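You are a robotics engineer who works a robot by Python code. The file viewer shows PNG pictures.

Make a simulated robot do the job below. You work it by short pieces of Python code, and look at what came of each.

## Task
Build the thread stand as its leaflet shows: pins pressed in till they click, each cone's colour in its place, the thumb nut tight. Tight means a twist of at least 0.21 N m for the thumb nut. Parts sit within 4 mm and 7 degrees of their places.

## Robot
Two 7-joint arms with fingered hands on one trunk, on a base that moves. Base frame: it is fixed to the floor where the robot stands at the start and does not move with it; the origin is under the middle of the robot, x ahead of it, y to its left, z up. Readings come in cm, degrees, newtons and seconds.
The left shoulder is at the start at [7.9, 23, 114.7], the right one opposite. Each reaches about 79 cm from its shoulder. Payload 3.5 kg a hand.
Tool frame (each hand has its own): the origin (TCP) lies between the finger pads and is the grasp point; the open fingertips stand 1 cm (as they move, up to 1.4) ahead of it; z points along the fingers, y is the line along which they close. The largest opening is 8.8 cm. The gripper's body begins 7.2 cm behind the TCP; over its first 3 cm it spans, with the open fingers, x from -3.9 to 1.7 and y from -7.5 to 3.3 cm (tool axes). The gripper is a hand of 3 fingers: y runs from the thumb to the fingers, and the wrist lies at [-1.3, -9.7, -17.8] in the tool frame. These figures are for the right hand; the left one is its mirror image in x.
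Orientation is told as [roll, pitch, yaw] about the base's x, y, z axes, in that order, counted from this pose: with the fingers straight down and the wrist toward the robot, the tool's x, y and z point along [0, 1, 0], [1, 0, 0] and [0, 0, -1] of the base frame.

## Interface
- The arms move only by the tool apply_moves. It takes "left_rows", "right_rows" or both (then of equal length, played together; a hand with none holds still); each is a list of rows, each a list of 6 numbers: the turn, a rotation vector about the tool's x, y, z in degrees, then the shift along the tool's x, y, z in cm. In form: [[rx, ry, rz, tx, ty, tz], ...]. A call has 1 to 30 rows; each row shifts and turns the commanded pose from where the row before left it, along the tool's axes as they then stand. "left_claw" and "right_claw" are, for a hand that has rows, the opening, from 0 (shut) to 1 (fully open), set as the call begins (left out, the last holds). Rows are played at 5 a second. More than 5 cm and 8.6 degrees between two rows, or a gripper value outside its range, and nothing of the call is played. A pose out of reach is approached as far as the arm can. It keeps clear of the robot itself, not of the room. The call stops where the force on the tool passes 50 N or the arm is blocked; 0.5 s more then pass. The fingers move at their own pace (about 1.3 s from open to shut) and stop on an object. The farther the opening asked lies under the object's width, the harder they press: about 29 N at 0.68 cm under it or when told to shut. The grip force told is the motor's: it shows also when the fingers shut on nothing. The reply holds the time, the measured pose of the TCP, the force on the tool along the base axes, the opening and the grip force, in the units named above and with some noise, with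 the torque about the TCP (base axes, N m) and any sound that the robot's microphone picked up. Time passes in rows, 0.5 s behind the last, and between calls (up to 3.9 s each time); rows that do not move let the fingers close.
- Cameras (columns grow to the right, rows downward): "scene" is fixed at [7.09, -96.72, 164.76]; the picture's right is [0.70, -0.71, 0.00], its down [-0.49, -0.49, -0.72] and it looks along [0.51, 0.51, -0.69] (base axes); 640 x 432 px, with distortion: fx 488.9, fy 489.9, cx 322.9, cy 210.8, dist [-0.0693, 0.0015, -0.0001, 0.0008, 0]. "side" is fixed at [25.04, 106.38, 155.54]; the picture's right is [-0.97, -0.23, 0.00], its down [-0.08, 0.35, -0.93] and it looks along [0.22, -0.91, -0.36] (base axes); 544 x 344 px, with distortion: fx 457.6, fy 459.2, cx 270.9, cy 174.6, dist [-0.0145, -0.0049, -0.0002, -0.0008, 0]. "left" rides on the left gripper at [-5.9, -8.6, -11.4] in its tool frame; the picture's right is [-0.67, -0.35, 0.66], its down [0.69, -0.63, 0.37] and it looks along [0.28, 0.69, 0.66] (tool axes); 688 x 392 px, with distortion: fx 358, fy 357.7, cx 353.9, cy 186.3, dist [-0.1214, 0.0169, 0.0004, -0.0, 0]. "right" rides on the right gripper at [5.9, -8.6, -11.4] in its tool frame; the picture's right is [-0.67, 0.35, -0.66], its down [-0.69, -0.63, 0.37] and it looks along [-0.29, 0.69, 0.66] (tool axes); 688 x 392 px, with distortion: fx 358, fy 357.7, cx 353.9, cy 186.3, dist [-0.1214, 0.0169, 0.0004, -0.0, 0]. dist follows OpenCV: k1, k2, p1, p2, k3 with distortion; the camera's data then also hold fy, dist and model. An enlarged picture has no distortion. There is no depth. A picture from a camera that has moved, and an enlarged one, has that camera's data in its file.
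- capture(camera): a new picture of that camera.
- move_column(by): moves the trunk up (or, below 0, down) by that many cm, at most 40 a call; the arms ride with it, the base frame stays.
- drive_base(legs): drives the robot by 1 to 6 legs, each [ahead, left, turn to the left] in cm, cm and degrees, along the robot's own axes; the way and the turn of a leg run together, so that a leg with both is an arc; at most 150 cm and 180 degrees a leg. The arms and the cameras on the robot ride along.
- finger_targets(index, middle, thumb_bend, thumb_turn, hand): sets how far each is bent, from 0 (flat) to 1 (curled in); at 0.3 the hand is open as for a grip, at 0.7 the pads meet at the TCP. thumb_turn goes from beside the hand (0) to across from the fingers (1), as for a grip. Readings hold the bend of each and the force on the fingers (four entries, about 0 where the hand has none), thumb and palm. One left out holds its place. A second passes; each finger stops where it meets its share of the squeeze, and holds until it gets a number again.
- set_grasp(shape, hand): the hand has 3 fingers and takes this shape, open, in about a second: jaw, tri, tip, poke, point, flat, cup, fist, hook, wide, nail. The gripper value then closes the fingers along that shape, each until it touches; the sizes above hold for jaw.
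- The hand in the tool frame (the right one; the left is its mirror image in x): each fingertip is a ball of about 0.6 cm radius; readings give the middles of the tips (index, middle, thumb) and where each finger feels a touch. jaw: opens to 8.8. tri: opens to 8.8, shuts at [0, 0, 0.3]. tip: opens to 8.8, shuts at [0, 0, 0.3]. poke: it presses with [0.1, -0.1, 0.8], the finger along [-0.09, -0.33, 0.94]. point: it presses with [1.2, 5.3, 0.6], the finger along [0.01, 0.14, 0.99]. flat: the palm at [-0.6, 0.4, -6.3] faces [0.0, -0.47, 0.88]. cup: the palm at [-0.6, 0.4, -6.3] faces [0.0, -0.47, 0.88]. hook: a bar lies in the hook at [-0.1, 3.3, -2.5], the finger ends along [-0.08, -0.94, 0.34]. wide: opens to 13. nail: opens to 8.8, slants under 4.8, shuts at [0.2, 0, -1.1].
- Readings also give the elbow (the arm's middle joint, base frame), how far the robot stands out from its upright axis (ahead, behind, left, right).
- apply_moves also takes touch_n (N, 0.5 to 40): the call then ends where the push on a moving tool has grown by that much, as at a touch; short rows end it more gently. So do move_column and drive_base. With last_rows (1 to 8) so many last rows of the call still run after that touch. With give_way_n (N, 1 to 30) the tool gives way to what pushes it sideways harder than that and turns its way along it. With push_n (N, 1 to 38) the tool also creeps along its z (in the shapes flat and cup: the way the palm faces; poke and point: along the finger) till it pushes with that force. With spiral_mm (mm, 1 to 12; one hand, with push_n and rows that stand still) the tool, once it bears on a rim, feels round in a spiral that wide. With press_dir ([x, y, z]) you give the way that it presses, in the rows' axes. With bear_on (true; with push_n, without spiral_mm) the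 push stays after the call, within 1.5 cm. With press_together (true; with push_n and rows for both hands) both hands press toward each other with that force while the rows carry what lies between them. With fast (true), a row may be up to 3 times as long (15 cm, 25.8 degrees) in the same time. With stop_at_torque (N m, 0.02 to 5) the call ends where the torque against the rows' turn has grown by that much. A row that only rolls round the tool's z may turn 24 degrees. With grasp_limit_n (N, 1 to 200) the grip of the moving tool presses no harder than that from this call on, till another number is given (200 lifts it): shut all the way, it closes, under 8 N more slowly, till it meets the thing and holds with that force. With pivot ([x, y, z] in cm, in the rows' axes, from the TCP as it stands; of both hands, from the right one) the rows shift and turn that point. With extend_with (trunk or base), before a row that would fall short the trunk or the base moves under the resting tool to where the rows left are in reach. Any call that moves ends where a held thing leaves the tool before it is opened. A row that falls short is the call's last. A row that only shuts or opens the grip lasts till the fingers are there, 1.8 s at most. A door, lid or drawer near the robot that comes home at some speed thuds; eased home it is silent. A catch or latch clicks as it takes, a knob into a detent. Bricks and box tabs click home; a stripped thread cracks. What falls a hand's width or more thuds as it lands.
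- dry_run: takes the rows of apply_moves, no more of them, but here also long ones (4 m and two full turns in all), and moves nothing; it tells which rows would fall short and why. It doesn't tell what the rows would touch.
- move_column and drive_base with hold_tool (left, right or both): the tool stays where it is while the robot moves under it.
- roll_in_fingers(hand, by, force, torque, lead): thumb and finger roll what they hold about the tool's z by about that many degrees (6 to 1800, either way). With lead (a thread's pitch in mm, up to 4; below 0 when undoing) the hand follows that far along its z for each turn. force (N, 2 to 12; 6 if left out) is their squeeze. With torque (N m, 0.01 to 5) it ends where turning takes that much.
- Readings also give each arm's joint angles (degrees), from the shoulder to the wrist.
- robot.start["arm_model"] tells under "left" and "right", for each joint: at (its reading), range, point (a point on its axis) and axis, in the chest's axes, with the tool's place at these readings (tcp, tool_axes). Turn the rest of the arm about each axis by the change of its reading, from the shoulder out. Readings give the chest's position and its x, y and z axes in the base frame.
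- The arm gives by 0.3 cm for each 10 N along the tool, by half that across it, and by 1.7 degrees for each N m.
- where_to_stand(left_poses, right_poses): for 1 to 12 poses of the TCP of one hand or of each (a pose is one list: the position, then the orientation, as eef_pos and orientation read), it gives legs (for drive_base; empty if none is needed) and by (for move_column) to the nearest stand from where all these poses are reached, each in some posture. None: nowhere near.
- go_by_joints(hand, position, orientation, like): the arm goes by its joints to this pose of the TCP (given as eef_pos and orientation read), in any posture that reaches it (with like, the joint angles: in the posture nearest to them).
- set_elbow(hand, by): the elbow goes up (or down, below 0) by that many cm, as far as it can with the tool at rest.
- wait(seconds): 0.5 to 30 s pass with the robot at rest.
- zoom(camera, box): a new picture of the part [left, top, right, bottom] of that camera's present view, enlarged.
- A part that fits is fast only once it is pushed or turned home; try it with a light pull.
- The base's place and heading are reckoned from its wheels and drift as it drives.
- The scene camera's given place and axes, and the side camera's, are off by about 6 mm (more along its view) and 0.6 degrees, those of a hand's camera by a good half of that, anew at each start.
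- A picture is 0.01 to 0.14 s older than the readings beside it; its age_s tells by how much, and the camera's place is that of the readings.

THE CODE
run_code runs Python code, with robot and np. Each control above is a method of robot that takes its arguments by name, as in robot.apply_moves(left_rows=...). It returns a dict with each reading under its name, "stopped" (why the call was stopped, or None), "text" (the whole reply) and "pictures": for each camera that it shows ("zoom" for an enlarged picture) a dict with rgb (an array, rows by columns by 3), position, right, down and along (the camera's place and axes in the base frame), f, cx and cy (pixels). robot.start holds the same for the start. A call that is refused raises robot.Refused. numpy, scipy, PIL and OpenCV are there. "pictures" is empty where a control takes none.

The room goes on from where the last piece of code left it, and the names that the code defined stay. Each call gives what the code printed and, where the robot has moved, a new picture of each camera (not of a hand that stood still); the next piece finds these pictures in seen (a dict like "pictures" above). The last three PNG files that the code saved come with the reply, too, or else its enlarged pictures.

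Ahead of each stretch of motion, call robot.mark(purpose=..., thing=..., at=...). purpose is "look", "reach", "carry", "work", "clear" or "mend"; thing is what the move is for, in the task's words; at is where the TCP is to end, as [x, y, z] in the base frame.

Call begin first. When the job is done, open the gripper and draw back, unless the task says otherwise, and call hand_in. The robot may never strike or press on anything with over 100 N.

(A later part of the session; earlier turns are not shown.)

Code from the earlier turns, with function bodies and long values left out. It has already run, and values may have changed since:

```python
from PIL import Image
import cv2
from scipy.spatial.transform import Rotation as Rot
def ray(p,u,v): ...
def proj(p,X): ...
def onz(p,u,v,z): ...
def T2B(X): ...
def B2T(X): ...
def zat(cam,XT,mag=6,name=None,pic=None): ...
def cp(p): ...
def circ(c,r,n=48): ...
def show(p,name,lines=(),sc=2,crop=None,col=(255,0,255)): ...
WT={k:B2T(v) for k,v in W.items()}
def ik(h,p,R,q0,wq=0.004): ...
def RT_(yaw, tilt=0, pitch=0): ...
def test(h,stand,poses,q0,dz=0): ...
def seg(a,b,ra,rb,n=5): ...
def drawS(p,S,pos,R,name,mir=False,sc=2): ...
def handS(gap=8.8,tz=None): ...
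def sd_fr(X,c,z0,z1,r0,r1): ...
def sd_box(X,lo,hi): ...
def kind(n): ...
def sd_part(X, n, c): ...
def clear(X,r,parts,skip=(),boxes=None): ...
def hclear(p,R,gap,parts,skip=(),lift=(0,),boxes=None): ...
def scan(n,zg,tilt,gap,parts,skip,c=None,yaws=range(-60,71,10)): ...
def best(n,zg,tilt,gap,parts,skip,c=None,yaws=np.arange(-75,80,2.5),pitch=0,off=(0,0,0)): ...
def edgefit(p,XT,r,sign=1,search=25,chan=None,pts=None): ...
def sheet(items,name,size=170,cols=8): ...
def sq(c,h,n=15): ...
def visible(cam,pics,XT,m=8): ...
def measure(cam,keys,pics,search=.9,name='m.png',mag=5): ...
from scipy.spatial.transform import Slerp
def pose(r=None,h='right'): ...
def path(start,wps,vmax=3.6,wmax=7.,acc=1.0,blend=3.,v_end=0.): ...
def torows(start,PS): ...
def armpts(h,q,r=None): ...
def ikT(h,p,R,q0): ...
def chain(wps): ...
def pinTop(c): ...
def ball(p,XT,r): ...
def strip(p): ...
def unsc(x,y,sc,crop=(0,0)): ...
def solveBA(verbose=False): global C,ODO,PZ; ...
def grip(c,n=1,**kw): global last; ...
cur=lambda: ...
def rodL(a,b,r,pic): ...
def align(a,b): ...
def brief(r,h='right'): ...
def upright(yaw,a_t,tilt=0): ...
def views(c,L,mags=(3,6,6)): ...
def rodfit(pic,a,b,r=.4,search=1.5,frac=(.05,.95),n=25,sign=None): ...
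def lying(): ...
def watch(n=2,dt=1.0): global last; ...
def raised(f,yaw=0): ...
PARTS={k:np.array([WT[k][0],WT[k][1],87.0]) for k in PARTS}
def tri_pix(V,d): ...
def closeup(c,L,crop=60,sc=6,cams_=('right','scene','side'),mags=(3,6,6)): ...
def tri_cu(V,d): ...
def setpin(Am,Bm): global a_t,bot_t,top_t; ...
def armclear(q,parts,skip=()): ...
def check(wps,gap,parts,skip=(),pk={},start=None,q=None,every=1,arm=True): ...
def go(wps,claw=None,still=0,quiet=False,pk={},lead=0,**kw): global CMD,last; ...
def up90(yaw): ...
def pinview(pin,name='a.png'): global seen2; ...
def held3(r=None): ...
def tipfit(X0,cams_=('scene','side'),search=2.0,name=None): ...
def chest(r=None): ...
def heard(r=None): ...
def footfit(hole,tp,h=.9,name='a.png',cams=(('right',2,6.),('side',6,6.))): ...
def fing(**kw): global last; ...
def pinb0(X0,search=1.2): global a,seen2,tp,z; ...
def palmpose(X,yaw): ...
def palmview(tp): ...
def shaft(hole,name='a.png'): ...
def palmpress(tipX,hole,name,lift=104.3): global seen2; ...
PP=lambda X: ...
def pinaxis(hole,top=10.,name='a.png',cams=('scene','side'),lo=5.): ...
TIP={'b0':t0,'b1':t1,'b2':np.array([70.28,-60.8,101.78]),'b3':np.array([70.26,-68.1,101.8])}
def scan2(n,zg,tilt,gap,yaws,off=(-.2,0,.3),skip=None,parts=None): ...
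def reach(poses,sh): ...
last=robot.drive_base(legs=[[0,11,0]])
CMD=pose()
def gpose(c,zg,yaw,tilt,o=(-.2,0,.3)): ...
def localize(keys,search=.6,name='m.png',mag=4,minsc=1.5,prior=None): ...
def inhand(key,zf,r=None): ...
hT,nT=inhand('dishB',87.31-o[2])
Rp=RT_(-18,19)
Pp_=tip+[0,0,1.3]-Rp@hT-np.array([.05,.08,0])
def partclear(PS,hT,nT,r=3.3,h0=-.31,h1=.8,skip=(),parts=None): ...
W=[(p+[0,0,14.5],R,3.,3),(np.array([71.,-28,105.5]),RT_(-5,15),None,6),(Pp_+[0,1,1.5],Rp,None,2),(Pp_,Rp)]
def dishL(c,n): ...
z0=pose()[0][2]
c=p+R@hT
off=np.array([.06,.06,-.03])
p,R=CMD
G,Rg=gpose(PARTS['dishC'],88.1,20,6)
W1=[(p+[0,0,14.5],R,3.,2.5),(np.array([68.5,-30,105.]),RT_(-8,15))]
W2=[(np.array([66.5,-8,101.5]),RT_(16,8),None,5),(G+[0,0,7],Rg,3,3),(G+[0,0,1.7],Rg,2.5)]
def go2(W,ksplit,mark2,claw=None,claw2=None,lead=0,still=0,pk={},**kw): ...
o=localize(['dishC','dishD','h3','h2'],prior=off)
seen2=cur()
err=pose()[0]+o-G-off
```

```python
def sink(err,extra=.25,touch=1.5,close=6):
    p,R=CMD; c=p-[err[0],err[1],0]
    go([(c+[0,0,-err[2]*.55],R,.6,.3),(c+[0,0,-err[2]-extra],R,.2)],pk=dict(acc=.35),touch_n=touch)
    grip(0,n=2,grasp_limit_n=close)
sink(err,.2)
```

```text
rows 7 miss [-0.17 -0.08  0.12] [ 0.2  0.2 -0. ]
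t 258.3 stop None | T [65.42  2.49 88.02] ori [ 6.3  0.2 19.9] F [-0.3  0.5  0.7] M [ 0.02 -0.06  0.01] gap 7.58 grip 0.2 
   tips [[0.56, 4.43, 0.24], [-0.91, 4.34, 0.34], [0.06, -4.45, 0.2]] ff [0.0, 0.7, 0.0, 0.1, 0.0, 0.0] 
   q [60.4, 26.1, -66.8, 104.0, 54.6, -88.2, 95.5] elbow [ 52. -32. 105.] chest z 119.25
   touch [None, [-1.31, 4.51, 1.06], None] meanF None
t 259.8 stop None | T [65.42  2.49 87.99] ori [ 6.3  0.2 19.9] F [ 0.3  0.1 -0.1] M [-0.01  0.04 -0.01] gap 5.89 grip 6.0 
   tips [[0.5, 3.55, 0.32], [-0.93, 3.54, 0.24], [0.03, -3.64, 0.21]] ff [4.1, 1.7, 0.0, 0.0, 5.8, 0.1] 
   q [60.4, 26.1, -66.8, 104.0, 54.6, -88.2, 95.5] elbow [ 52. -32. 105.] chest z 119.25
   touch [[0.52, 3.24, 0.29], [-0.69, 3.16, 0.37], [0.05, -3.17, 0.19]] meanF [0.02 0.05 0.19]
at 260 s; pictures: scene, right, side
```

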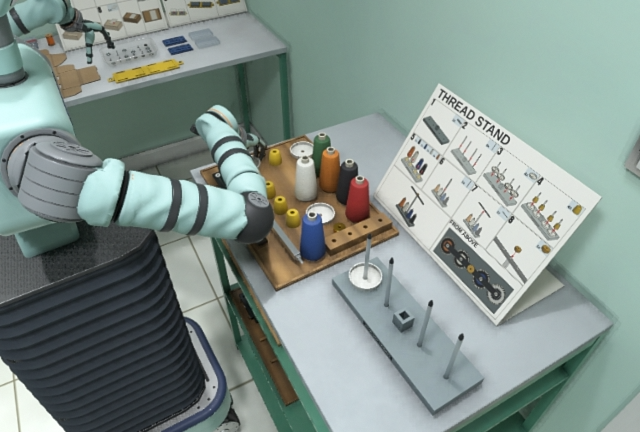

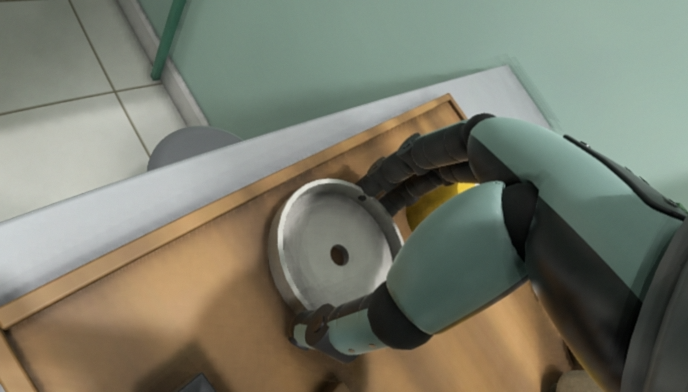

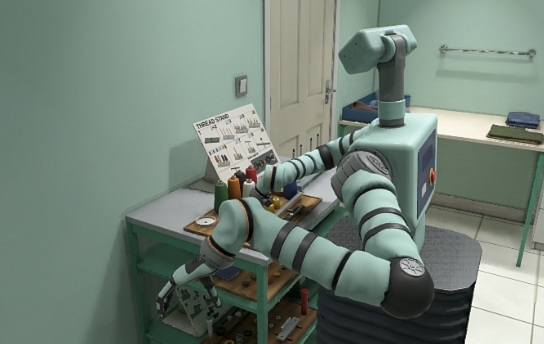

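```python
def holefix(hT,nT,tip,r=.475,h1=.79,rr=3.3):
    """true place of the held part's hole, from the scene camera (hole) and the hand camera's landmarks"""
    global seen2
    seen2=cur(); p,R=pose(); c=p+R@hT; n=R@nT; A=align([0,0,1],n); E=circ([0,0,0],r,60)@A.T
    out={}; items=[]
    for cam,mag in (('right',4),('scene',6)):
        z=zat(cam,c,mag,pic=seen2); q=cp(z); dep=(T2B(c)-q['position'])@q['along']
        best_=max((edgefit(z,c,r,sg,.55*z['f']/dep,pts=E+c) for sg in (1,-1)),key=lambda t:t[2]); uv,d,s,sc_,EE=best_
        X=B2T(onz(q,*uv,c[2])); out[cam]=(X-c,s,B2T(ray(q,*uv)[1])); items.append((z,uv,EE,'%s %.1f'%(cam,s))); print(cam,'hole seen off',(X-c).round(2),'score',round(s,1))
    sheet(items,'m.png',220); print('nominal hole - tip',c-tip); return c,out
def carry_to(key,name,yaw,tilt,hT,nT,above=1.4,lift=14.5,via=None,o=np.array([.03,.06,0]),gap=6.,pc={},vmax=4.2):
    global Pp_,Rp,W
    p,R=CMD; Rp=RT_(yaw,tilt); tip=TIP[key]; Pp_=tip+[0,0,above]-Rp@hT-o
    Rm=Slerp([0,1],Rot.from_matrix([R,Rp]))(.65).as_matrix()
    W=[(p+[0,0,lift],R,3.,3),(np.array([70.,-32,Pp_[2]+2.2]) if via is None else np.array(via),Rm,None,6),(Pp_+[0,1,1.7],Rp,None,2),(Pp_,Rp)]
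    PS,_=check(W,gap,PARTS,start=CMD,pk=dict(vmax=vmax,acc=.9),skip=('rimL','rimF')); c=partclear(PS,hT,nT,skip=('table','rimL','rimF'),**pc)
    if min(x[0] for x in c)<.45 or min(hclear(a_,b_,gap,PARTS,('rimL','rimF'))[0] for a_,b_ in PS)<.3: print('NOT GOING'); return False
    robot.mark(purpose='carry',thing=name,at=list(T2B(Pp_-[0,0,14])))
    go(W,pk=dict(vmax=vmax,acc=.9),still=1); return True
hT,nT=inhand('dishC',87.31-.1); PARTS.pop('dishC')
if carry_to('b1','second dish',-10,18,hT,nT):
    tip=TIP['b1']; c,out=holefix(hT,nT,tip); o=localize(['red','blue','sock','nut','black','dishA'],name='c.png')
    p,R=pose(); V=views(c,lambda z:dishL(c,R@nT)+rodL(tip,tip-[0,0,13.4],.4,z),mags=(0,0,6)) if False else None
    z=zat('side',c,6,pic=seen2); u,v=proj(cp(z),T2B(c)).astype(int); show(z,'b.png',dishL(c,R@nT)+rodL(tip,tip-[0,0,5],.4,z),sc=4,crop=(u-100,v-60,u+100,v+60))
```

```text
hole in tool [-0.24 -0.02  0.76] score 2.0
22 rows: 1.0h3 1.4h3 2.7h3 4.9h3 7.6h3 10.1h3 11.3h3 10.8green 7.6white 5.3white 4.9white 6.2white 8.6red 6.8blue 6.5blue 7.4blue 4.6pinB0 4.1pinB0 4.2pinB1 3.6pinB1 3.1pinB1 3.0pinB1
   arm (np.float64(7.7), 'blue', 0) q end [ 19.  94. -15.  92. 114. -56.  36.] elbow [ 31. -56. 121.] err 0.00
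  part: 2.3h3 2.5h3 3.0h3 5.1h3 7.7h3 10.2h3 11.5h3 9.2white 6.7white 5.1white 5.1white 6.2white 7.0blue 6.1blue 6.5blue 4.9pinB0 2.5pinB0 2.8pinB0 2.2pinB1 2.2pinB1 1.4pinB1 1.0pinB1
rows 23 miss [0.07 0.08 0.2 ] [-0.3  0.1  0.1]
t 265.6 stop None | T [ 70.18 -50.52 104.17] ori [17.7  0.  -9.9] F [ 0.2 -0.  -0.6] M [ 0.    0.   -0.01] gap 5.61 grip 6.2 
   tips [[0.54, 3.6, 0.33], [-0.92, 3.44, 0.3], [0.04, -3.63, 0.26]] ff [5.0, 0.6, 0.0, 0.0, 5.7, 0.0] 
   q [16.3, 91.1, -9.0, 92.6, 111.2, -59.6, 38.2] elbow [ 31. -56. 120.] chest z 119.48
   touch [[0.49, 3.35, 0.34], [-0.74, 2.94, 0.31], [0.0, -3.2, 0.23]] meanF None
right hole seen off [ 0.08  0.67 -0.  ] score 1.0
scene hole seen off [ 0.2   0.59 -0.  ] score 0.8
nominal hole - tip [0.04 0.02 1.6 ]
red [-0.08 -0.05]; nut [-0.12  0.08]; 
  true-reported [ 0.12  0.09 -0.13 -0.06 -0.09 -0.04] sd [0.1  0.08 0.1 ] res 0.8
at 266 s; pictures: scene, right, side, m.png, c.png, b.png
```

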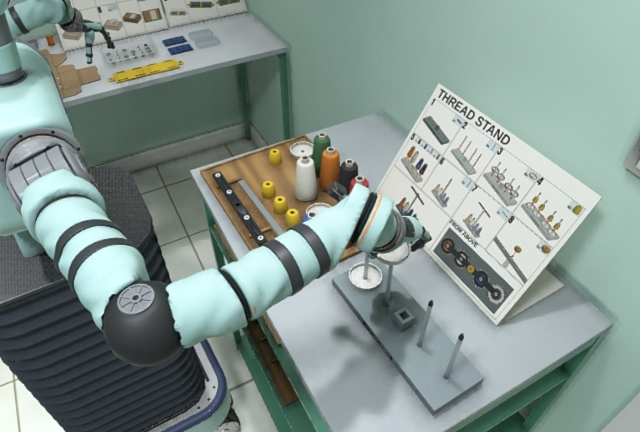

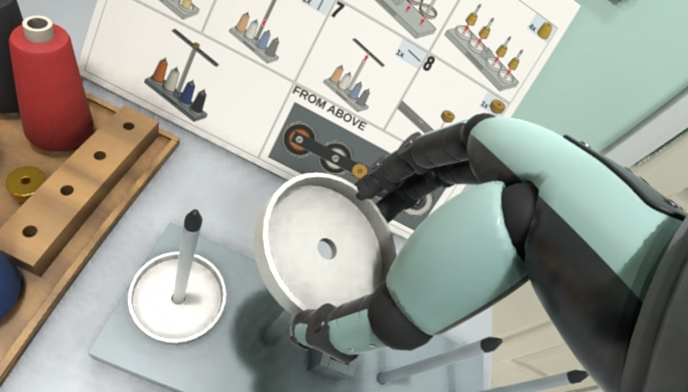

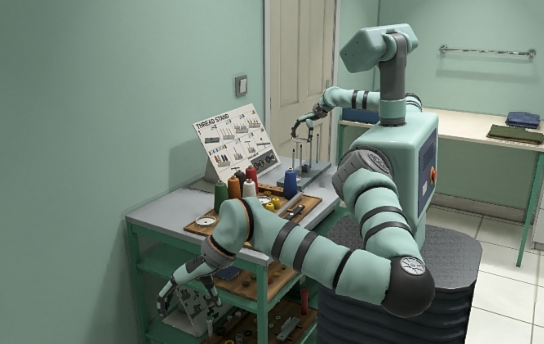

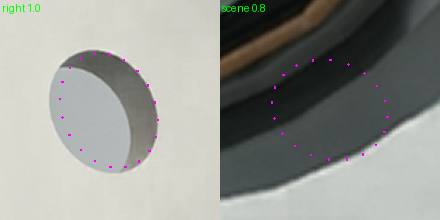

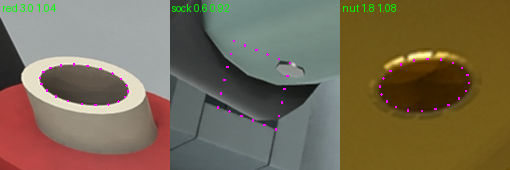

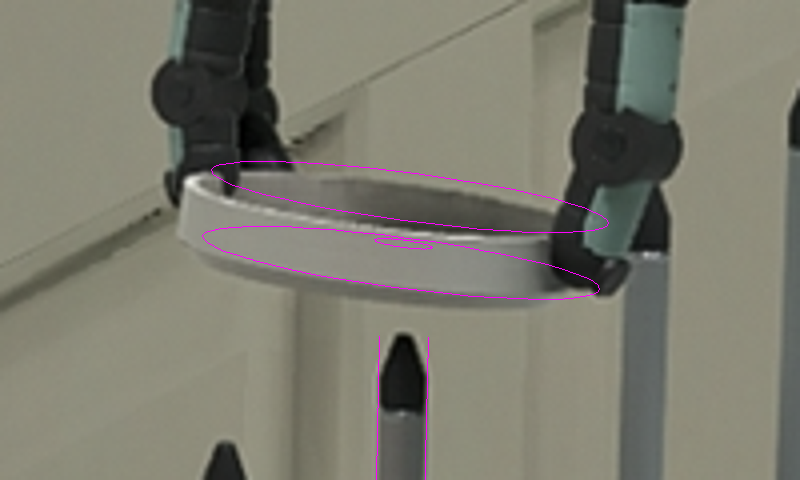

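```python
def holeintool(hT,nT,r=.475,search=1.0,name='m.png'):
    p,R=pose(); c=p+R@hT; n=R@nT; A=align([0,0,1],n); E=circ([0,0,0],r,60)@A.T
    z=zat('right',c,3,pic=seen2); q=cp(z); dep=(T2B(c)-q['position'])@q['along']
    uv,d,s,sc_,EE=edgefit(z,c,r,1,search*z['f']/dep,pts=E+c,chan=[1.5,0,-.5])
    o_,dr=ray(q,*uv); o_=B2T(o_); dr=B2T(dr); X=o_+dr*((c-o_)@n)/(dr@n); h=R.T@(X-p)
    sheet([(z,uv,EE,'%.1f'%s)],name,220); print('hole in tool',h,'shift',R.T@(X-c),'score',round(s,1)); return h
def tiplm(keys):
    """pin tips as landmarks in the hand camera: apparent minus known place, across the view"""
    out=[]
    for k in keys:
        X0=TIP[k]
        if not visible('right',seen2,X0): continue
        z=zat('right',X0,3,pic=seen2); q=cp(z); g=np.sqrt(np.asarray(z['rgb']).astype(float).mean(2)+4)
        pts=proj(q,T2B(np.vstack([circ(X0,.14,16),circ(X0-[0,0,.72],.39,16),circ(X0-[0,0,1.2],.39,16)]))); c=proj(q,T2B(X0)); s=q['f']/((T2B(X0)-q['position'])@q['along'])
        out.append((z,c,np.repeat(cv2.convexHull(pts.astype(np.float32))[:,0],3,0),k))
    sheet(out,'c.png',240)
h2_=holeintool(hT,nT)
tiplm(['b0','b2','b3'])
p,R=pose(); o=np.array([.08,.08,-.08]); c=p+o+R@h2_; print('hole - tip',c-tip)
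ims=[]
z=zat('side',c,6,pic=seen2); u,v=proj(cp(z),T2B(c)).astype(int); show(z,'b.png',dishL(c,R@nT)+rodL(tip,tip-[0,0,5],.4,z),sc=4,crop=(u-100,v-60,u+100,v+60))
z=zat('scene',c,6,pic=seen2); u,v=proj(cp(z),T2B(c)).astype(int); show(z,'a.png',dishL(c,R@nT)+rodL(tip,tip-[0,0,9],.4,z),sc=3,crop=(u-150,v-80,u+150,v+140))
```

```text
hole in tool [ 0.5  -0.19  0.84] shift [ 0.74 -0.17  0.08] score 1.8
hole - tip [0.08 0.85 1.67]
at 266 s; pictures: c.png, b.png, a.png
```

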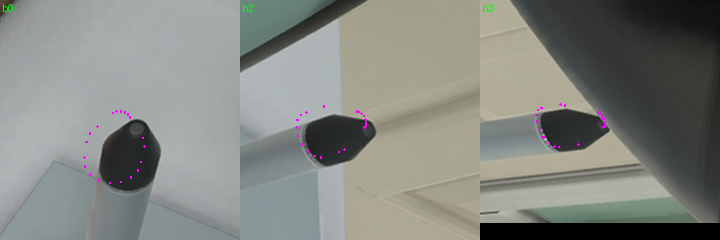

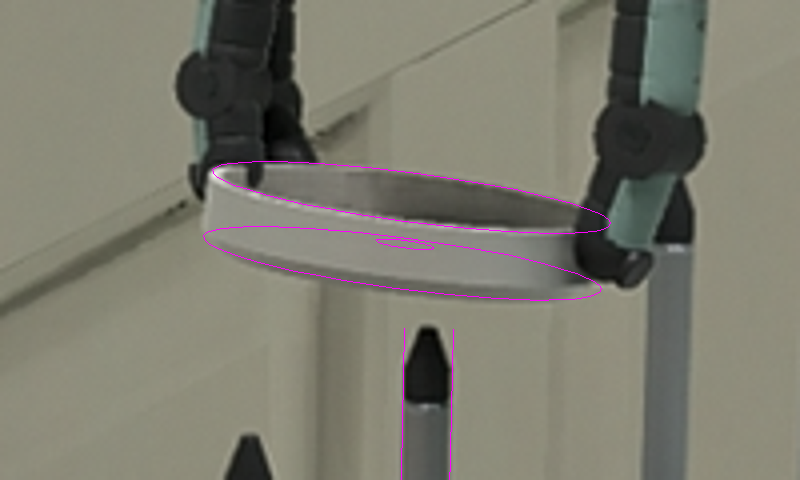

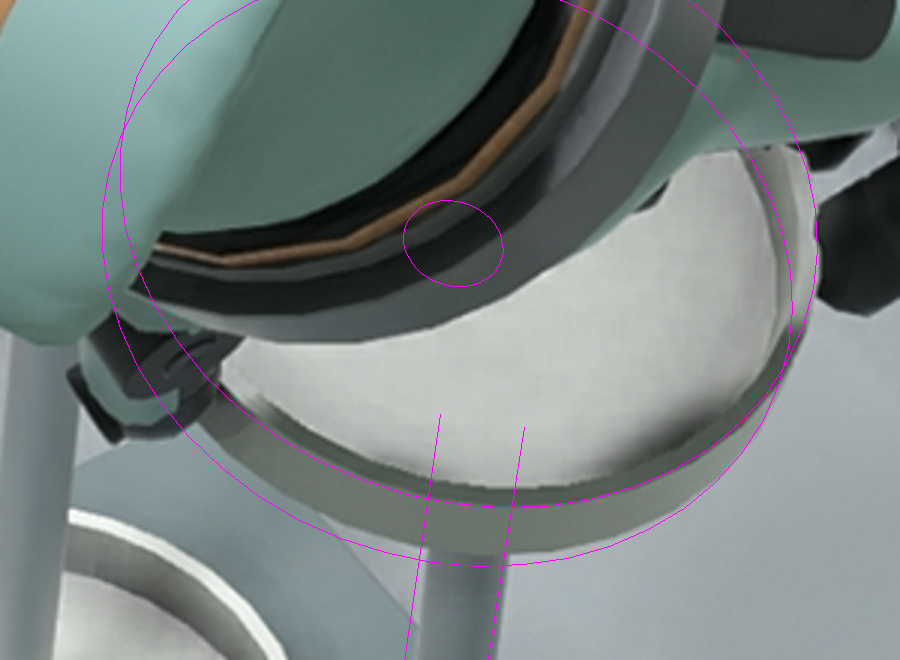

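```python
p,R=CMD; z0=pose()[0][2]; c0=p+[-.12,-1.0,0]
go([(c0+[0,0,-.7],R,.5,.2),(c0+[0,0,-2.4],R,.45,.3),(c0+[.02,-.05,-4.5],R,.5)],pk=dict(acc=.6),touch_n=3.5)
print('down',z0-pose()[0][2])
if not last['stopped']:
    p,R=CMD; Rn=RT_(-10,14.5); c=p+R@h2_; cz=np.array([c[0]+.07,c[1]-.2,89.05]); pn=cz-Rn@h2_
    go([(pn+[0,0,.9],Rn,.5,.3),(pn,Rn,.25)],pk=dict(acc=.6),touch_n=3)
seen2=cur(); V=views(np.array([70.23,-50.82,90]),lambda z:dishL(np.array([70.23,-50.82,88.71]),[0,0,1]),mags=(1.5,6,0))
```

```text
rows 11 miss [-0.11  0.05  0.03] [-0.2  0.1  0.1]
t 268.2 stop None | T [ 69.92 -51.58  99.55] ori [17.7  0.1 -9.9] F [ 0.3 -0.3  0.3] M [ 0.    0.   -0.02] gap 5.61 grip 6.1 
   tips [[0.48, 3.62, 0.23], [-0.92, 3.44, 0.3], [0.04, -3.63, 0.26]] ff [5.5, 0.6, 0.1, 0.0, 5.8, 0.1] 
   q [13.7, 86.6, -10.1, 90.5, 107.4, -55.7, 33.8] elbow [ 30. -57. 118.] chest z 119.48
   touch [[0.5, 3.35, 0.21], [-0.78, 2.99, 0.3], [-0.05, -3.17, 0.24]] meanF None
down 4.6200000000000045
rows 22 miss [0.26 0.03 0.28] [0.2 0.2 0.3]
t 273.1 stop None | T [ 70.34 -51.75  90.02] ori [14.7  0.2 -9.7] F [-0.9  1.1  2. ] M [-0.    0.01  0.  ] gap 6.02 grip 6.3 
   tips [[0.6, 3.59, 0.35], [-0.92, 3.44, 0.3], [0.01, -3.68, 0.27]] ff [4.3, 0.2, 0.1, 0.0, 5.9, 0.1] 
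   q [14.7, 76.0, -16.7, 85.5, 93.9, -49.5, 30.0] elbow [ 32. -56. 112.] chest z 119.61
   touch [[0.45, 3.24, 0.33], None, [0.07, -3.13, 0.32]] meanF None
at 273 s; pictures: scene, right, side, a.png, b.png
```

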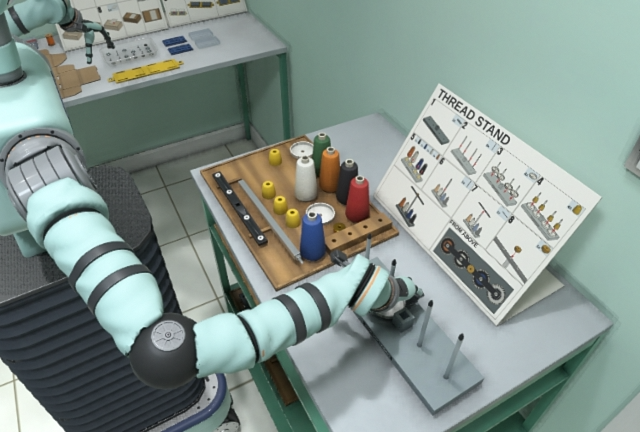

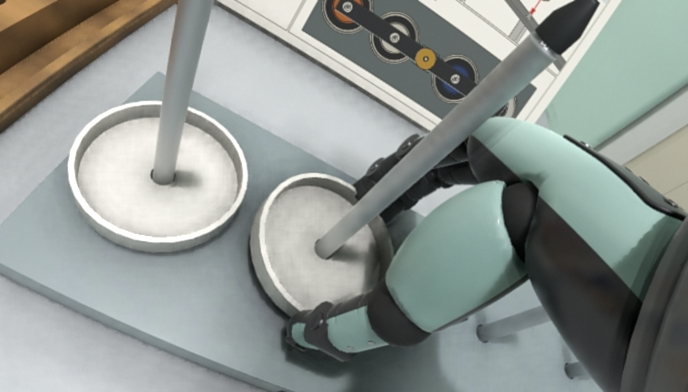

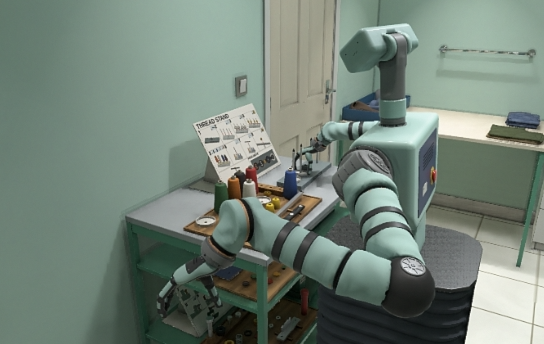

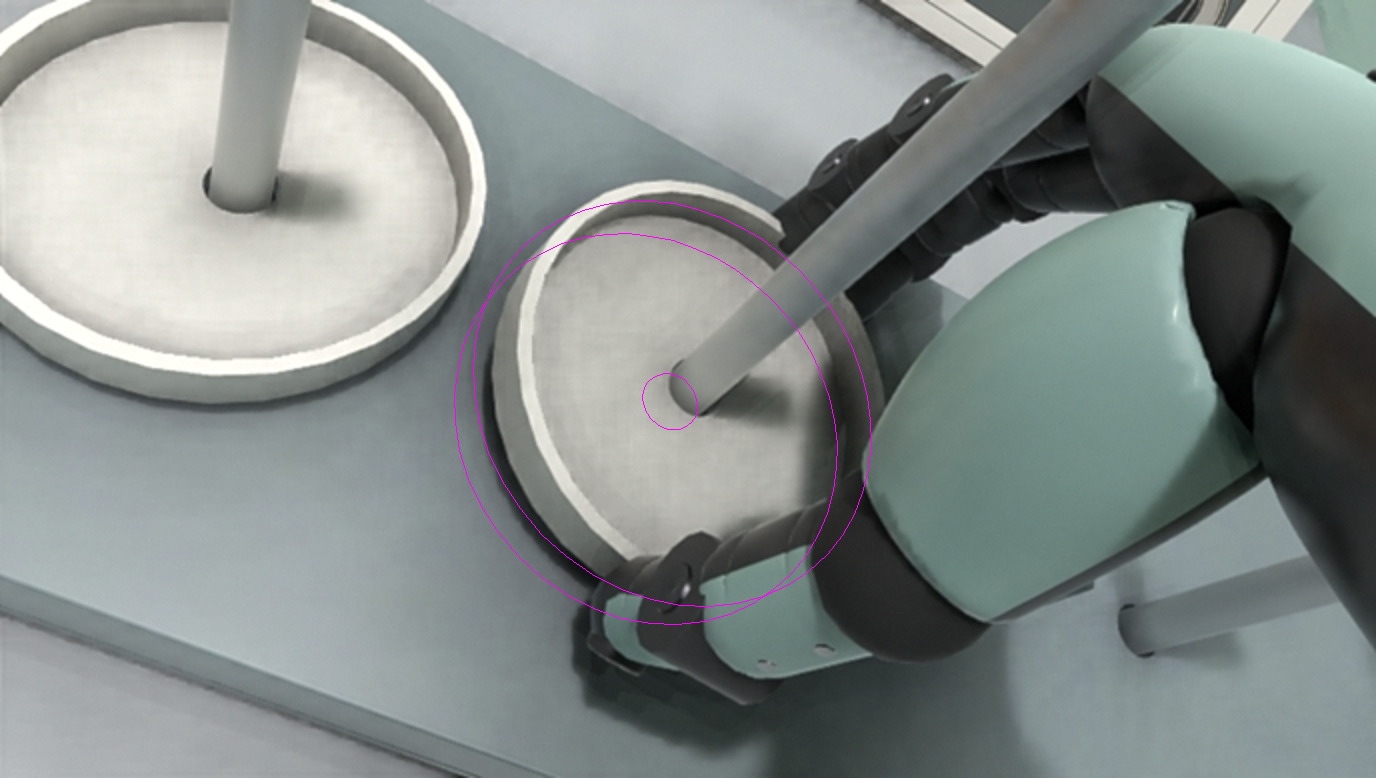

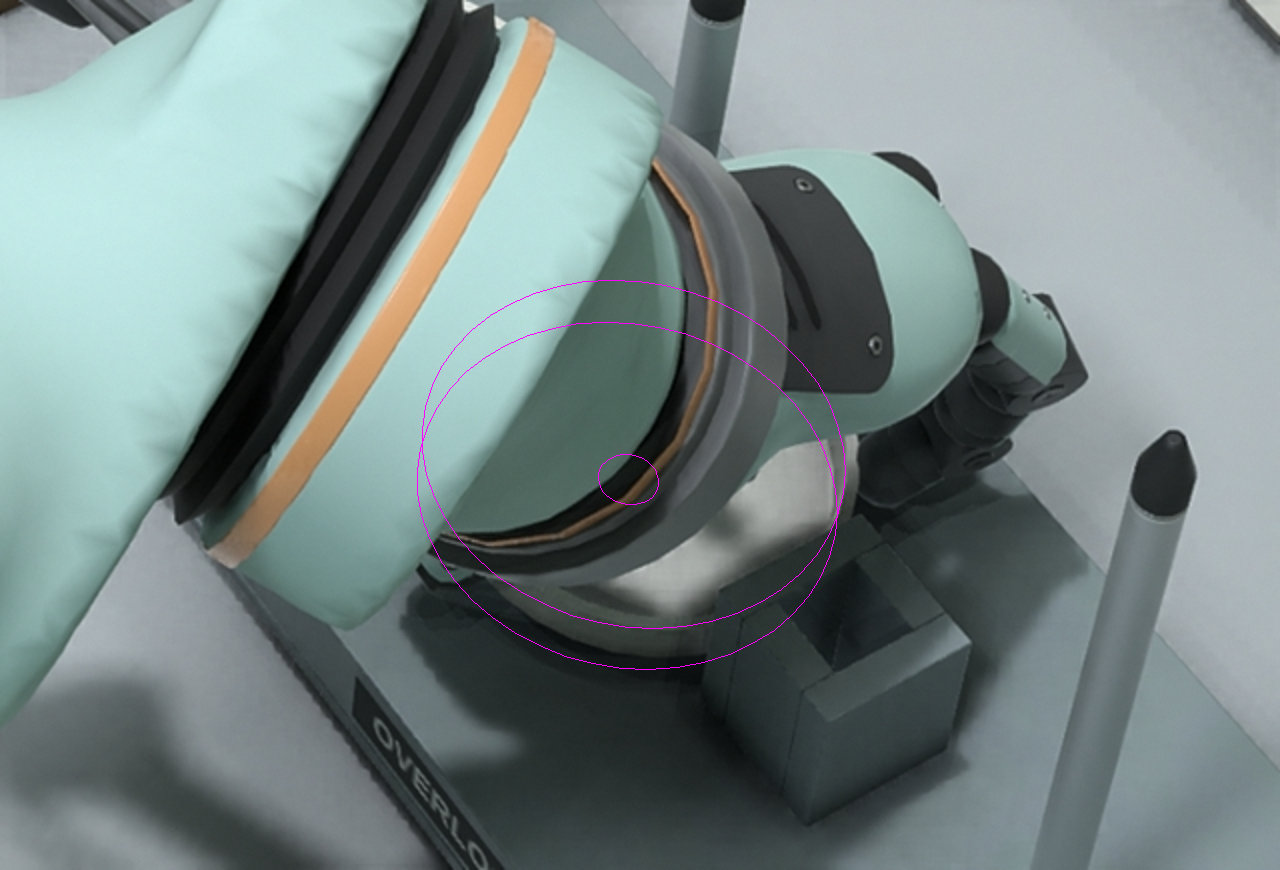

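```python
PARTS['dish1']=np.array([70.23,-50.82,88.4])
off=np.array([.1,.1,.05])
p,R=CMD
robot.mark(purpose='clear',thing='second dish',at=list(T2B(p+[0,0,14])))
grip(7.4/8.8,n=1)
G,Rg=gpose(PARTS['dishD'],88.1,-67,6)
W=[(p+[0,0,14.8],R,3.,2.5),(np.array([72,-30,105.]),RT_(-28,12)),(np.array([79,-3,102.5]),RT_(-64,7),None,4),(G+[0,0,7],Rg,3,3),(G+[0,0,1.7],Rg,2.5)]
PS,_=check(W,7.4,PARTS,start=CMD,pk=dict(vmax=4.5,acc=1.1),skip=('dish1',))
chain([w[:2] for w in W]+[(G,Rg)])
scan2('dishD',88.1,6,7.4,range(-80,-59,3))
```

```text
t 274.2 stop None | T [ 70.36 -51.79  89.98] ori [14.7  0.2 -9.7] F [ 0.4  0.2 -0.1] M [ 0.01 -0.01  0.  ] gap 7.35 grip 0.1 
   tips [[0.55, 4.24, 0.4], [-0.9, 4.3, 0.28], [0.04, -4.38, 0.31]] ff [0.1, 0.0, 0.0, 0.0, 0.0, 0.0] 
   q [14.6, 76.0, -16.7, 85.6, 93.8, -49.4, 30.1] elbow [ 32. -56. 112.] chest z 119.48
   touch None meanF [-0.24  0.72  0.69]
24 rows: 1.0plate 1.2pinB1 1.5pinB1 2.6pinB1 2.9pinB1 3.4pinB1 3.9pinB1 3.4pinB0 4.5pinB0 6.2blue 6.1blue 6.1red 5.2red 4.7white 4.5orang 3.7orang 3.4green 2.3green 1.7green 1.2green 1.6green 1.6green 1.4green 1.0dishD
   arm (np.float64(8.0), 'pinB1', 0) q end [  91.  -13.  -91.   11.   95. -100.  148.] elbow [ 50.  -9. 114.] err 0.73
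right hand would fall short: row 5, 6 (row 5: the arm is stretched; short by 3.7 cm and 0.0 degrees; the last pose is in reach with the trunk moved by -15.0 cm; with extend_with the robot looks for a place from which the rows are in reach)
dishD tilt 6 gap 7.4 -80:0.82rimL -77:0.85rimL -74:0.90rimL -71:0.94rimF -68:0.74rimF -65:0.55rimF -62:0.36rimF
at 274 s; pictures: scene, right, side
```

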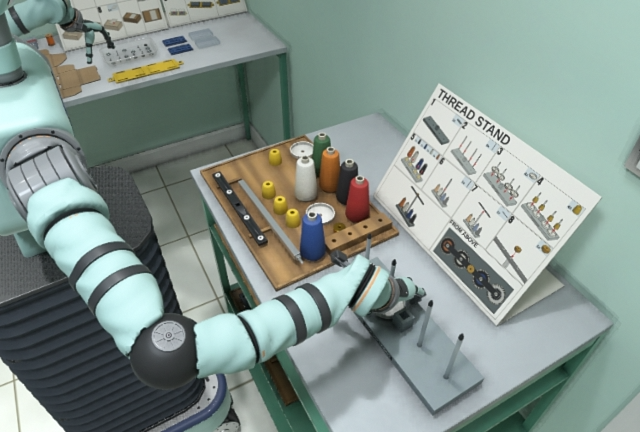

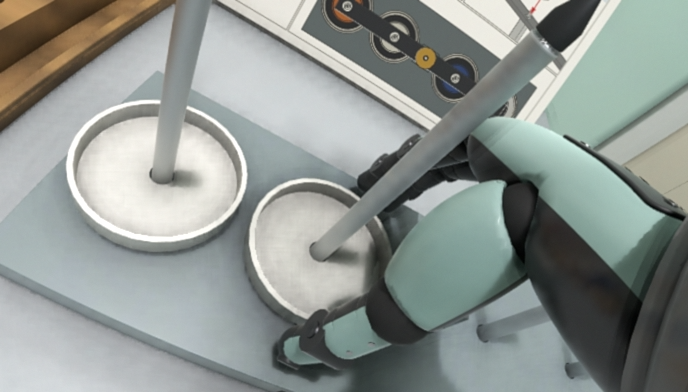

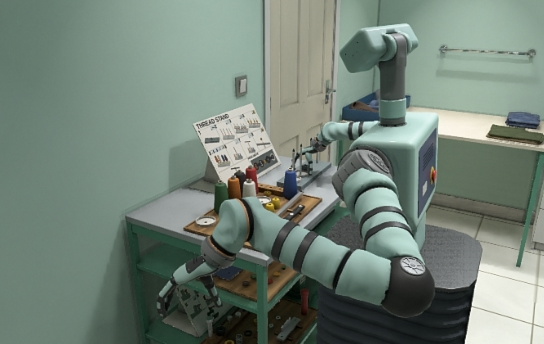

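```python
for tl in (0,2,4): scan2('dishD',88.1,tl,7.2,range(56,80,3))
S=handS(7.2)
for y,tl in [(64,2),(64,4)]:
    G,Rg=gpose(PARTS['dishD'],88.1,y,tl)
    for l in (0,1,2,4,6):
        X=S[:,:3]@Rg.T+G+off+[0,0,l]; d_=sd_part(X,'green',PARTS['green'])-S[:,3]; i=np.argmin(d_); print(y,tl,l,round(d_[i],2),S[i].round(1))
G,Rg=gpose(PARTS['dishD'],88.1,63,3)
W=[(p+[0,0,14.8],R,3.,2.5),(np.array([73,-30,105.]),RT_(18,10)),(np.array([80,-2,103.5]),RT_(61,4),None,3),(G+[0,0,7],Rg,3,3),(G+[0,0,3.],Rg,2.5)]
PS,_=check(W,7.3,PARTS,start=CMD,pk=dict(vmax=4.5,acc=1.1),skip=('dish1',))
chain([w[:2] for w in W]+[(G,Rg)])
```

```text
dishD tilt 0 gap 7.2 56:0.07rimF 59:0.21rimF 62:0.36rimF 65:0.49green 68:0.38green 71:0.33green 74:0.32green 77:0.32green
dishD tilt 2 gap 7.2 56:0.05rimF 59:0.18rimF 62:0.33rimF 65:0.25green 68:0.19green 71:0.18green 74:0.20green 77:0.18green
dishD tilt 4 gap 7.2 56:0.02rimF 59:0.15rimF 62:0.10green 65:0.03green 68:0.01green 71:0.02green 74:0.08green 77:0.06green
64 2 0 0.28 [ -2.4  -6.8 -10.1   0.8]
64 2 1 1.11 [ -2.4  -6.8 -10.1   0.8]
64 2 2 1.69 [ -2.4  -6.8 -10.1   0.8]
64 2 4 3.37 [ -2.4  -6.8 -10.1   0.8]
64 2 6 3.62 [ 0.  -4.2  0.4  0.6]
64 4 0 0.05 [ -2.4  -6.8 -10.1   0.8]
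64 4 1 0.85 [ -2.4  -6.8 -10.1   0.8]
64 4 2 1.46 [ -2.4  -6.8 -10.1   0.8]
64 4 4 3.18 [ -2.4  -6.8 -10.1   0.8]
64 4 6 3.62 [ 0.  -4.2  0.4  0.6]
24 rows: 1.0plate 1.2pinB1 1.5pinB1 2.5pinB1 2.8pinB1 3.4pinB1 4.0pinB1 3.4pinB0 3.7pinB0 6.5pinB0 6.2blue 5.5red 5.4black 5.2orang 5.0orang 4.6green 5.6green 4.9green 4.2green 3.2green 3.5green 3.5green 2.7dishD 2.0dishD
   arm (np.float64(5.3), 'white', 23) q end [ 69.  15. -44.  51.  91. -72.  -7.] elbow [ 54. -25. 109.] err 0.00
every row is in reach
at 274 s; pictures: scene, side
```

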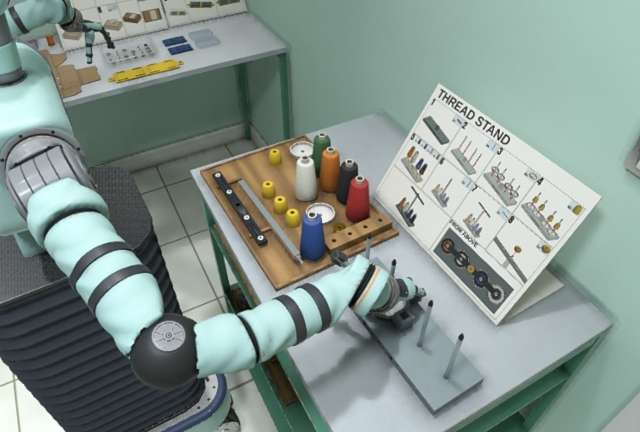

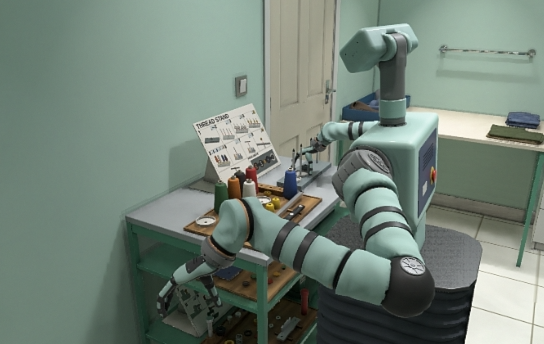

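```python
G,Rg=gpose(PARTS['dishD'],88.1,62,.5,o=(-.1,0,.3))
W=[(p+[0,0,14.8],R,3.,2.5),(np.array([73,-30,105.]),RT_(18,9)),(np.array([80,-2,103.5]),RT_(60,2),None,3),(G+[0,0,7],Rg,3,3),(G+[0,0,1.9],Rg,2.5)]
robot.mark(purpose='reach',thing='third dish',at=list(T2B(G)))
go(W,pk=dict(vmax=4.3,acc=1.0),still=1)
o=localize(['dishD','h3'],prior=off)
seen2=cur(); err=pose()[0]+o-G-off; print(err)
z=zat('side',np.array([80,-4,93.]),6,pic=seen2); show(z,'b.png')
```

```text
rows 26 miss [-0.07 -0.06  0.01] [-0.1 -0.2 -0.2]
t 280.4 stop None | T [80.35  0.5  89.96] ori [ 0.3 -0.  61.8] F [ 0.9  0.1 -0.6] M [-0.02  0.03 -0.01] gap 7.39 grip 0.0 
   tips [[0.55, 4.24, 0.4], [-0.9, 4.3, 0.28], [0.04, -4.38, 0.31]] ff [0.0, 0.0, 0.1, 0.1, 0.1, 0.0] 
   q [68.0, 16.4, -45.8, 55.5, 87.0, -69.2, -3.7] elbow [ 54. -27. 108.] chest z 119.37
   touch None meanF None
dishD [-0.08  0.19]; h3 [-0.15  0.15]; 
  true-reported [0.08 0.2  0.01 0.02 0.   0.02] sd [0.03 0.04 0.07] res 0.3
[-0.08  0.05  1.87]
at 280 s; pictures: scene, right, side, m.png, b.png
```

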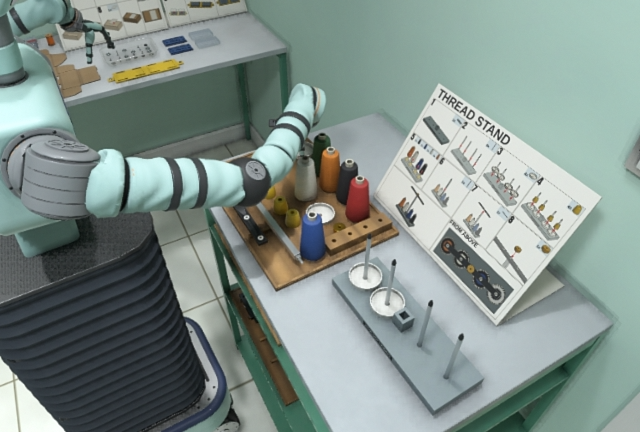

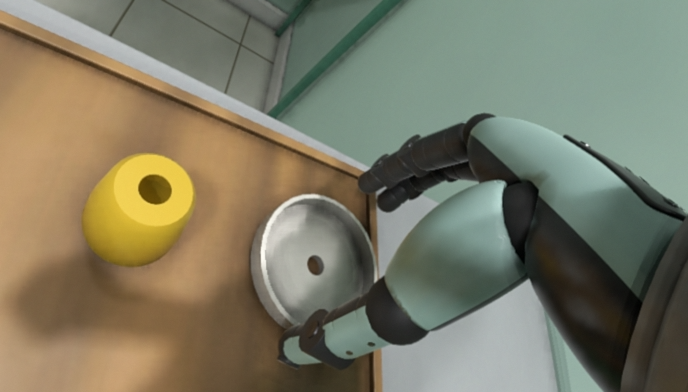

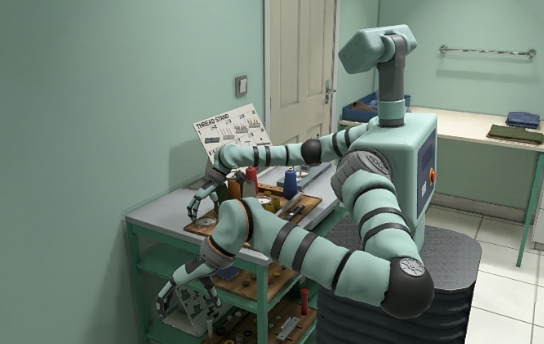

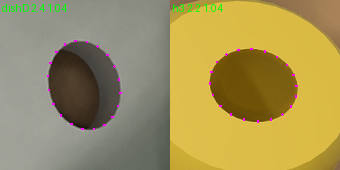

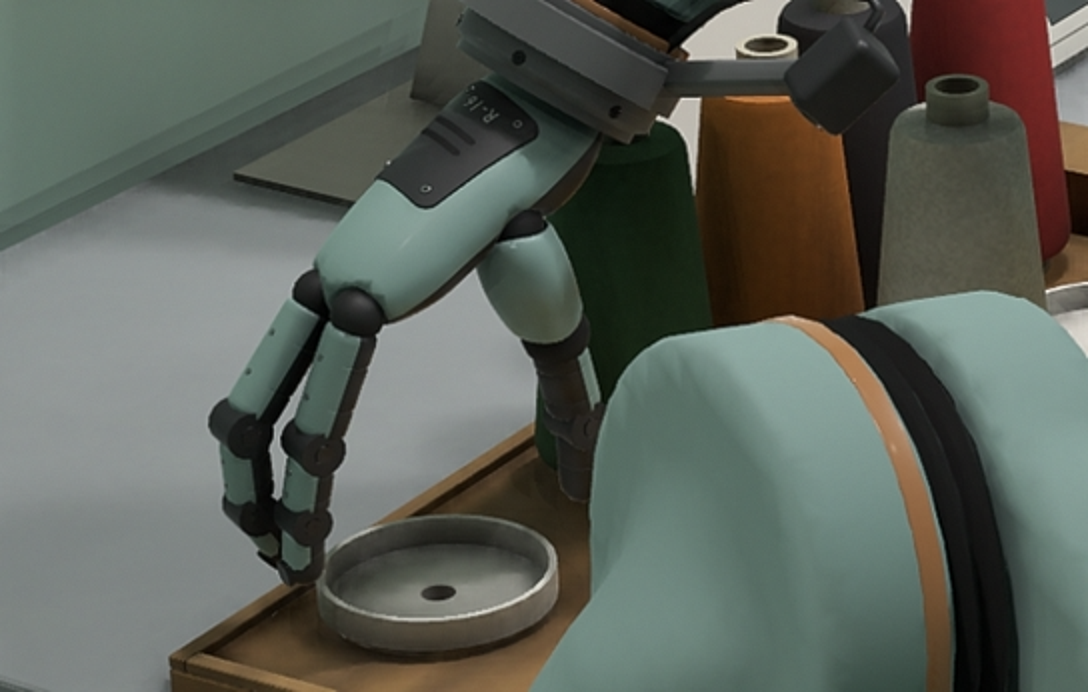

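```python
sink(np.array([-.03,0.,1.87]),.17,close=7)
seen2=cur(); o=localize(['h3'],prior=o,name=None)
hT,nT=inhand('dishD',87.31-o[2])
z=zat('side',np.array([80,-4,93.]),6,pic=seen2); show(z,'a.png',[circ(WT['green'],.87)])
```

```text
rows 8 miss [ 0.04  0.06 -0.11] [-0.1 -0.1 -0.1]
t 282.5 stop None | T [80.47  0.6  87.8 ] ori [ 0.3 -0.  61.8] F [-0.5  0.5  0.1] M [0.04 0.01 0.02] gap 7.39 grip 0.0 
   tips [[0.55, 4.24, 0.4], [-0.9, 4.3, 0.28], [0.04, -4.38, 0.31]] ff [0.1, 0.1, 0.0, 0.0, 0.0, 0.0] 
   q [66.8, 15.0, -45.9, 52.6, 86.1, -66.8, -6.9] elbow [ 54. -26. 107.] chest z 119.37
   touch None meanF None
t 283.8 stop None | T [80.47  0.6  87.8 ] ori [ 0.3 -0.  61.8] F [-0.4  0.2  0.4] M [-0.01  0.01  0.  ] gap 5.9 grip 7.3 
   tips [[0.46, 3.58, 0.26], [-1.01, 3.58, 0.27], [-0.02, -3.65, 0.22]] ff [4.0, 2.8, 0.1, 0.1, 6.6, 0.0] 
   q [66.8, 15.0, -45.9, 52.6, 86.1, -66.8, -6.9] elbow [ 54. -26. 107.] chest z 119.37
   touch [[0.42, 3.3, 0.29], [-0.88, 3.21, 0.29], [-0.08, -3.22, 0.18]] meanF [0.01 0.02 0.06]
h3 [-0.12  0.16]; 
  true-reported [ 0.06  0.21  0.01 -0.   -0.   -0.  ] sd [0.03 0.08 0.13] res 0.0
hole in tool [-0.24 -0.2   0.5 ] score 2.2
at 284 s; pictures: scene, right, side, b.png, a.png
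```

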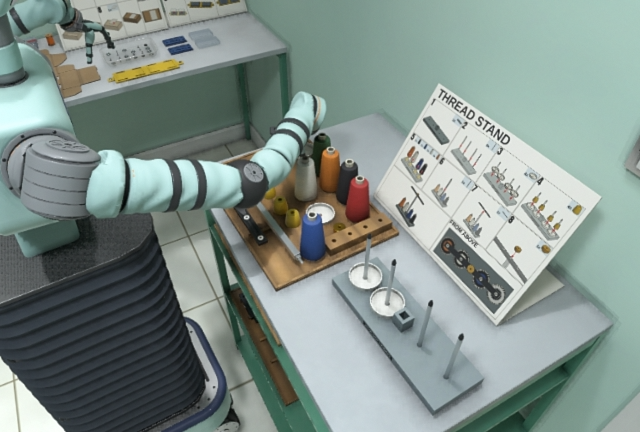

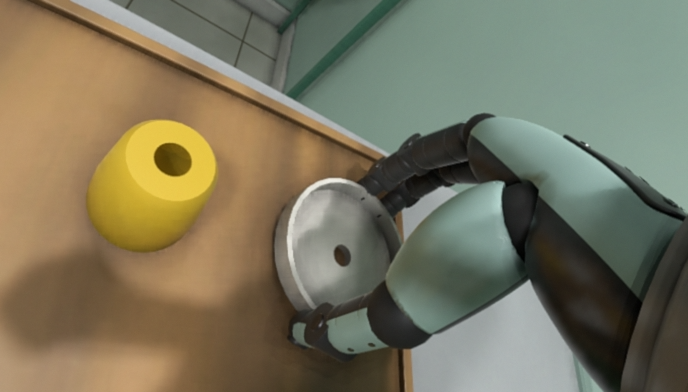

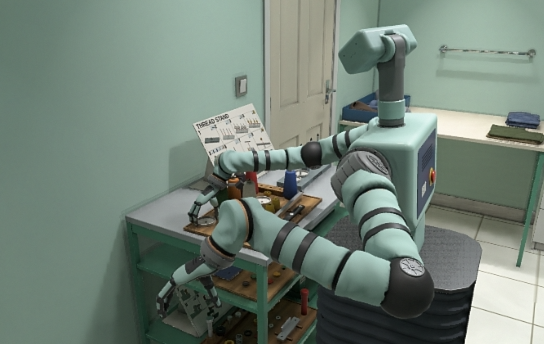

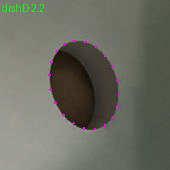

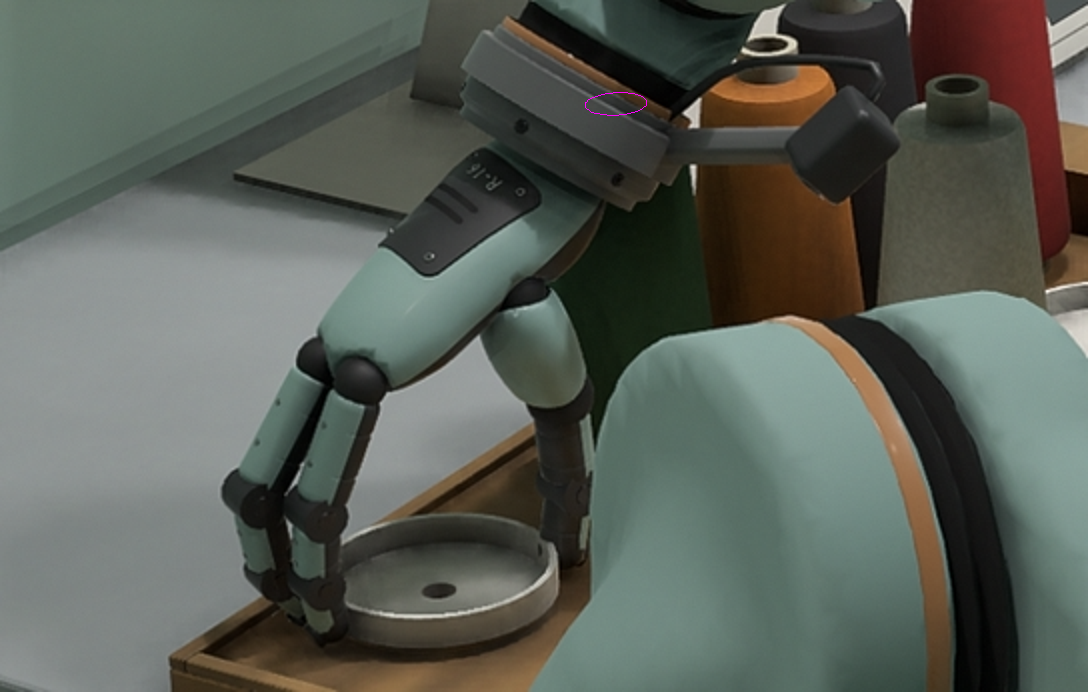

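```python
CAM=np.array([5.9,-8.6,-11.4])
def ycon(h,y=-.02): return CAM+(h-CAM)*(y-CAM[1])/(h[1]-CAM[1])
hT=ycon(hT); print(hT); PARTS.pop('dishD')
def lineup(hT,nT,tip,o=np.array([.08,.1,-.05]),L=dishL,keys=()):
    global seen2
    seen2=cur(); h=holeintool(hT,nT); tiplm([k for k in TIP if np.linalg.norm(TIP[k]-tip)>1])
    p,R=pose(); c=p+o+R@h; print('hole - tip',c-tip)
    z=zat('side',c,6,pic=seen2); u,v=proj(cp(z),T2B(c)).astype(int); i1=show(z,None,L(c,R@nT)+rodL(tip,tip-[0,0,5],.4,z),sc=4,crop=(u-80,v-70,u+80,v+80))
    z=zat('scene',c,6,pic=seen2); u,v=proj(cp(z),T2B(c)).astype(int); i2=show(z,None,L(c,R@nT)+rodL(tip,tip-[0,0,9],.4,z),sc=2.5,crop=(u-150,v-100,u+150,v+140))
    S=Image.new('RGB',(i1.width+i2.width,600)); S.paste(i1,(0,0)); S.paste(i2,(i1.width,0)); S.save('a.png'); return h,c-tip
if carry_to('b2','third dish',-18,13,hT,nT,via=[72,-33,106],lift=15,vmax=4.5):
    tip=TIP['b2']; h2_,d=lineup(hT,nT,tip)
```

```text
[-0.37 -0.02  0.75]
24 rows: 0.9green 1.9green 3.8green 4.1green 4.4green 5.2green 5.7green 4.9green 4.8green 4.6white 5.1orang 5.7black 6.3red 6.7red 7.0blue 6.2pinB0 3.7pinB0 3.9pinB0 3.6pinB1 4.4pinB1 4.1pinB2 3.6pinB2 3.1pinB2 3.0pinB2
   arm (np.float64(3.4), 'white', 0) q end [ 20.  88.  -7.  75. 110. -66.  31.] elbow [ 32. -56. 119.] err 0.00
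  part: 3.2h3 3.4h3 3.8green 4.0green 4.3green 4.9green 5.2green 4.0green 4.2green 4.5orang 5.1orang 5.6black 5.9red 6.9red 7.2blue 3.5pinB0 2.5pinB0 2.4pinB1 2.7pinB1 3.4pinB1 2.1pinB2 2.2pinB2 1.4pinB2 1.0pinB2
rows 25 miss [0.15 0.1  0.02] [-0.2 -0.   0.3]
t 289.8 stop None | T [ 70.48 -60.58 104.02] ori [ 12.8  -0.1 -17.7] F [-0.1 -0.2 -0.1] M [ 0.02 -0.    0.01] gap 5.76 grip 7.5 
   tips [[0.57, 3.5, 0.33], [-0.8, 3.64, 0.35], [0.11, -3.6, 0.23]] ff [3.3, 3.8, 0.1, 0.0, 6.3, 0.1] 
   q [20.3, 88.2, -9.7, 76.3, 109.7, -65.2, 31.6] elbow [ 32. -56. 119.] chest z 119.81
   touch [[0.37, 3.07, 0.31], [-0.79, 3.16, 0.22], [0.06, -3.14, 0.17]] meanF None
hole in tool [-0.7  -0.    0.75] shift [-0.33  0.02 -0.  ] score 1.4
hole - tip [ 0.12 -0.18  1.3 ]
at 290 s; pictures: scene, right, side, m.png, c.png, a.png
```

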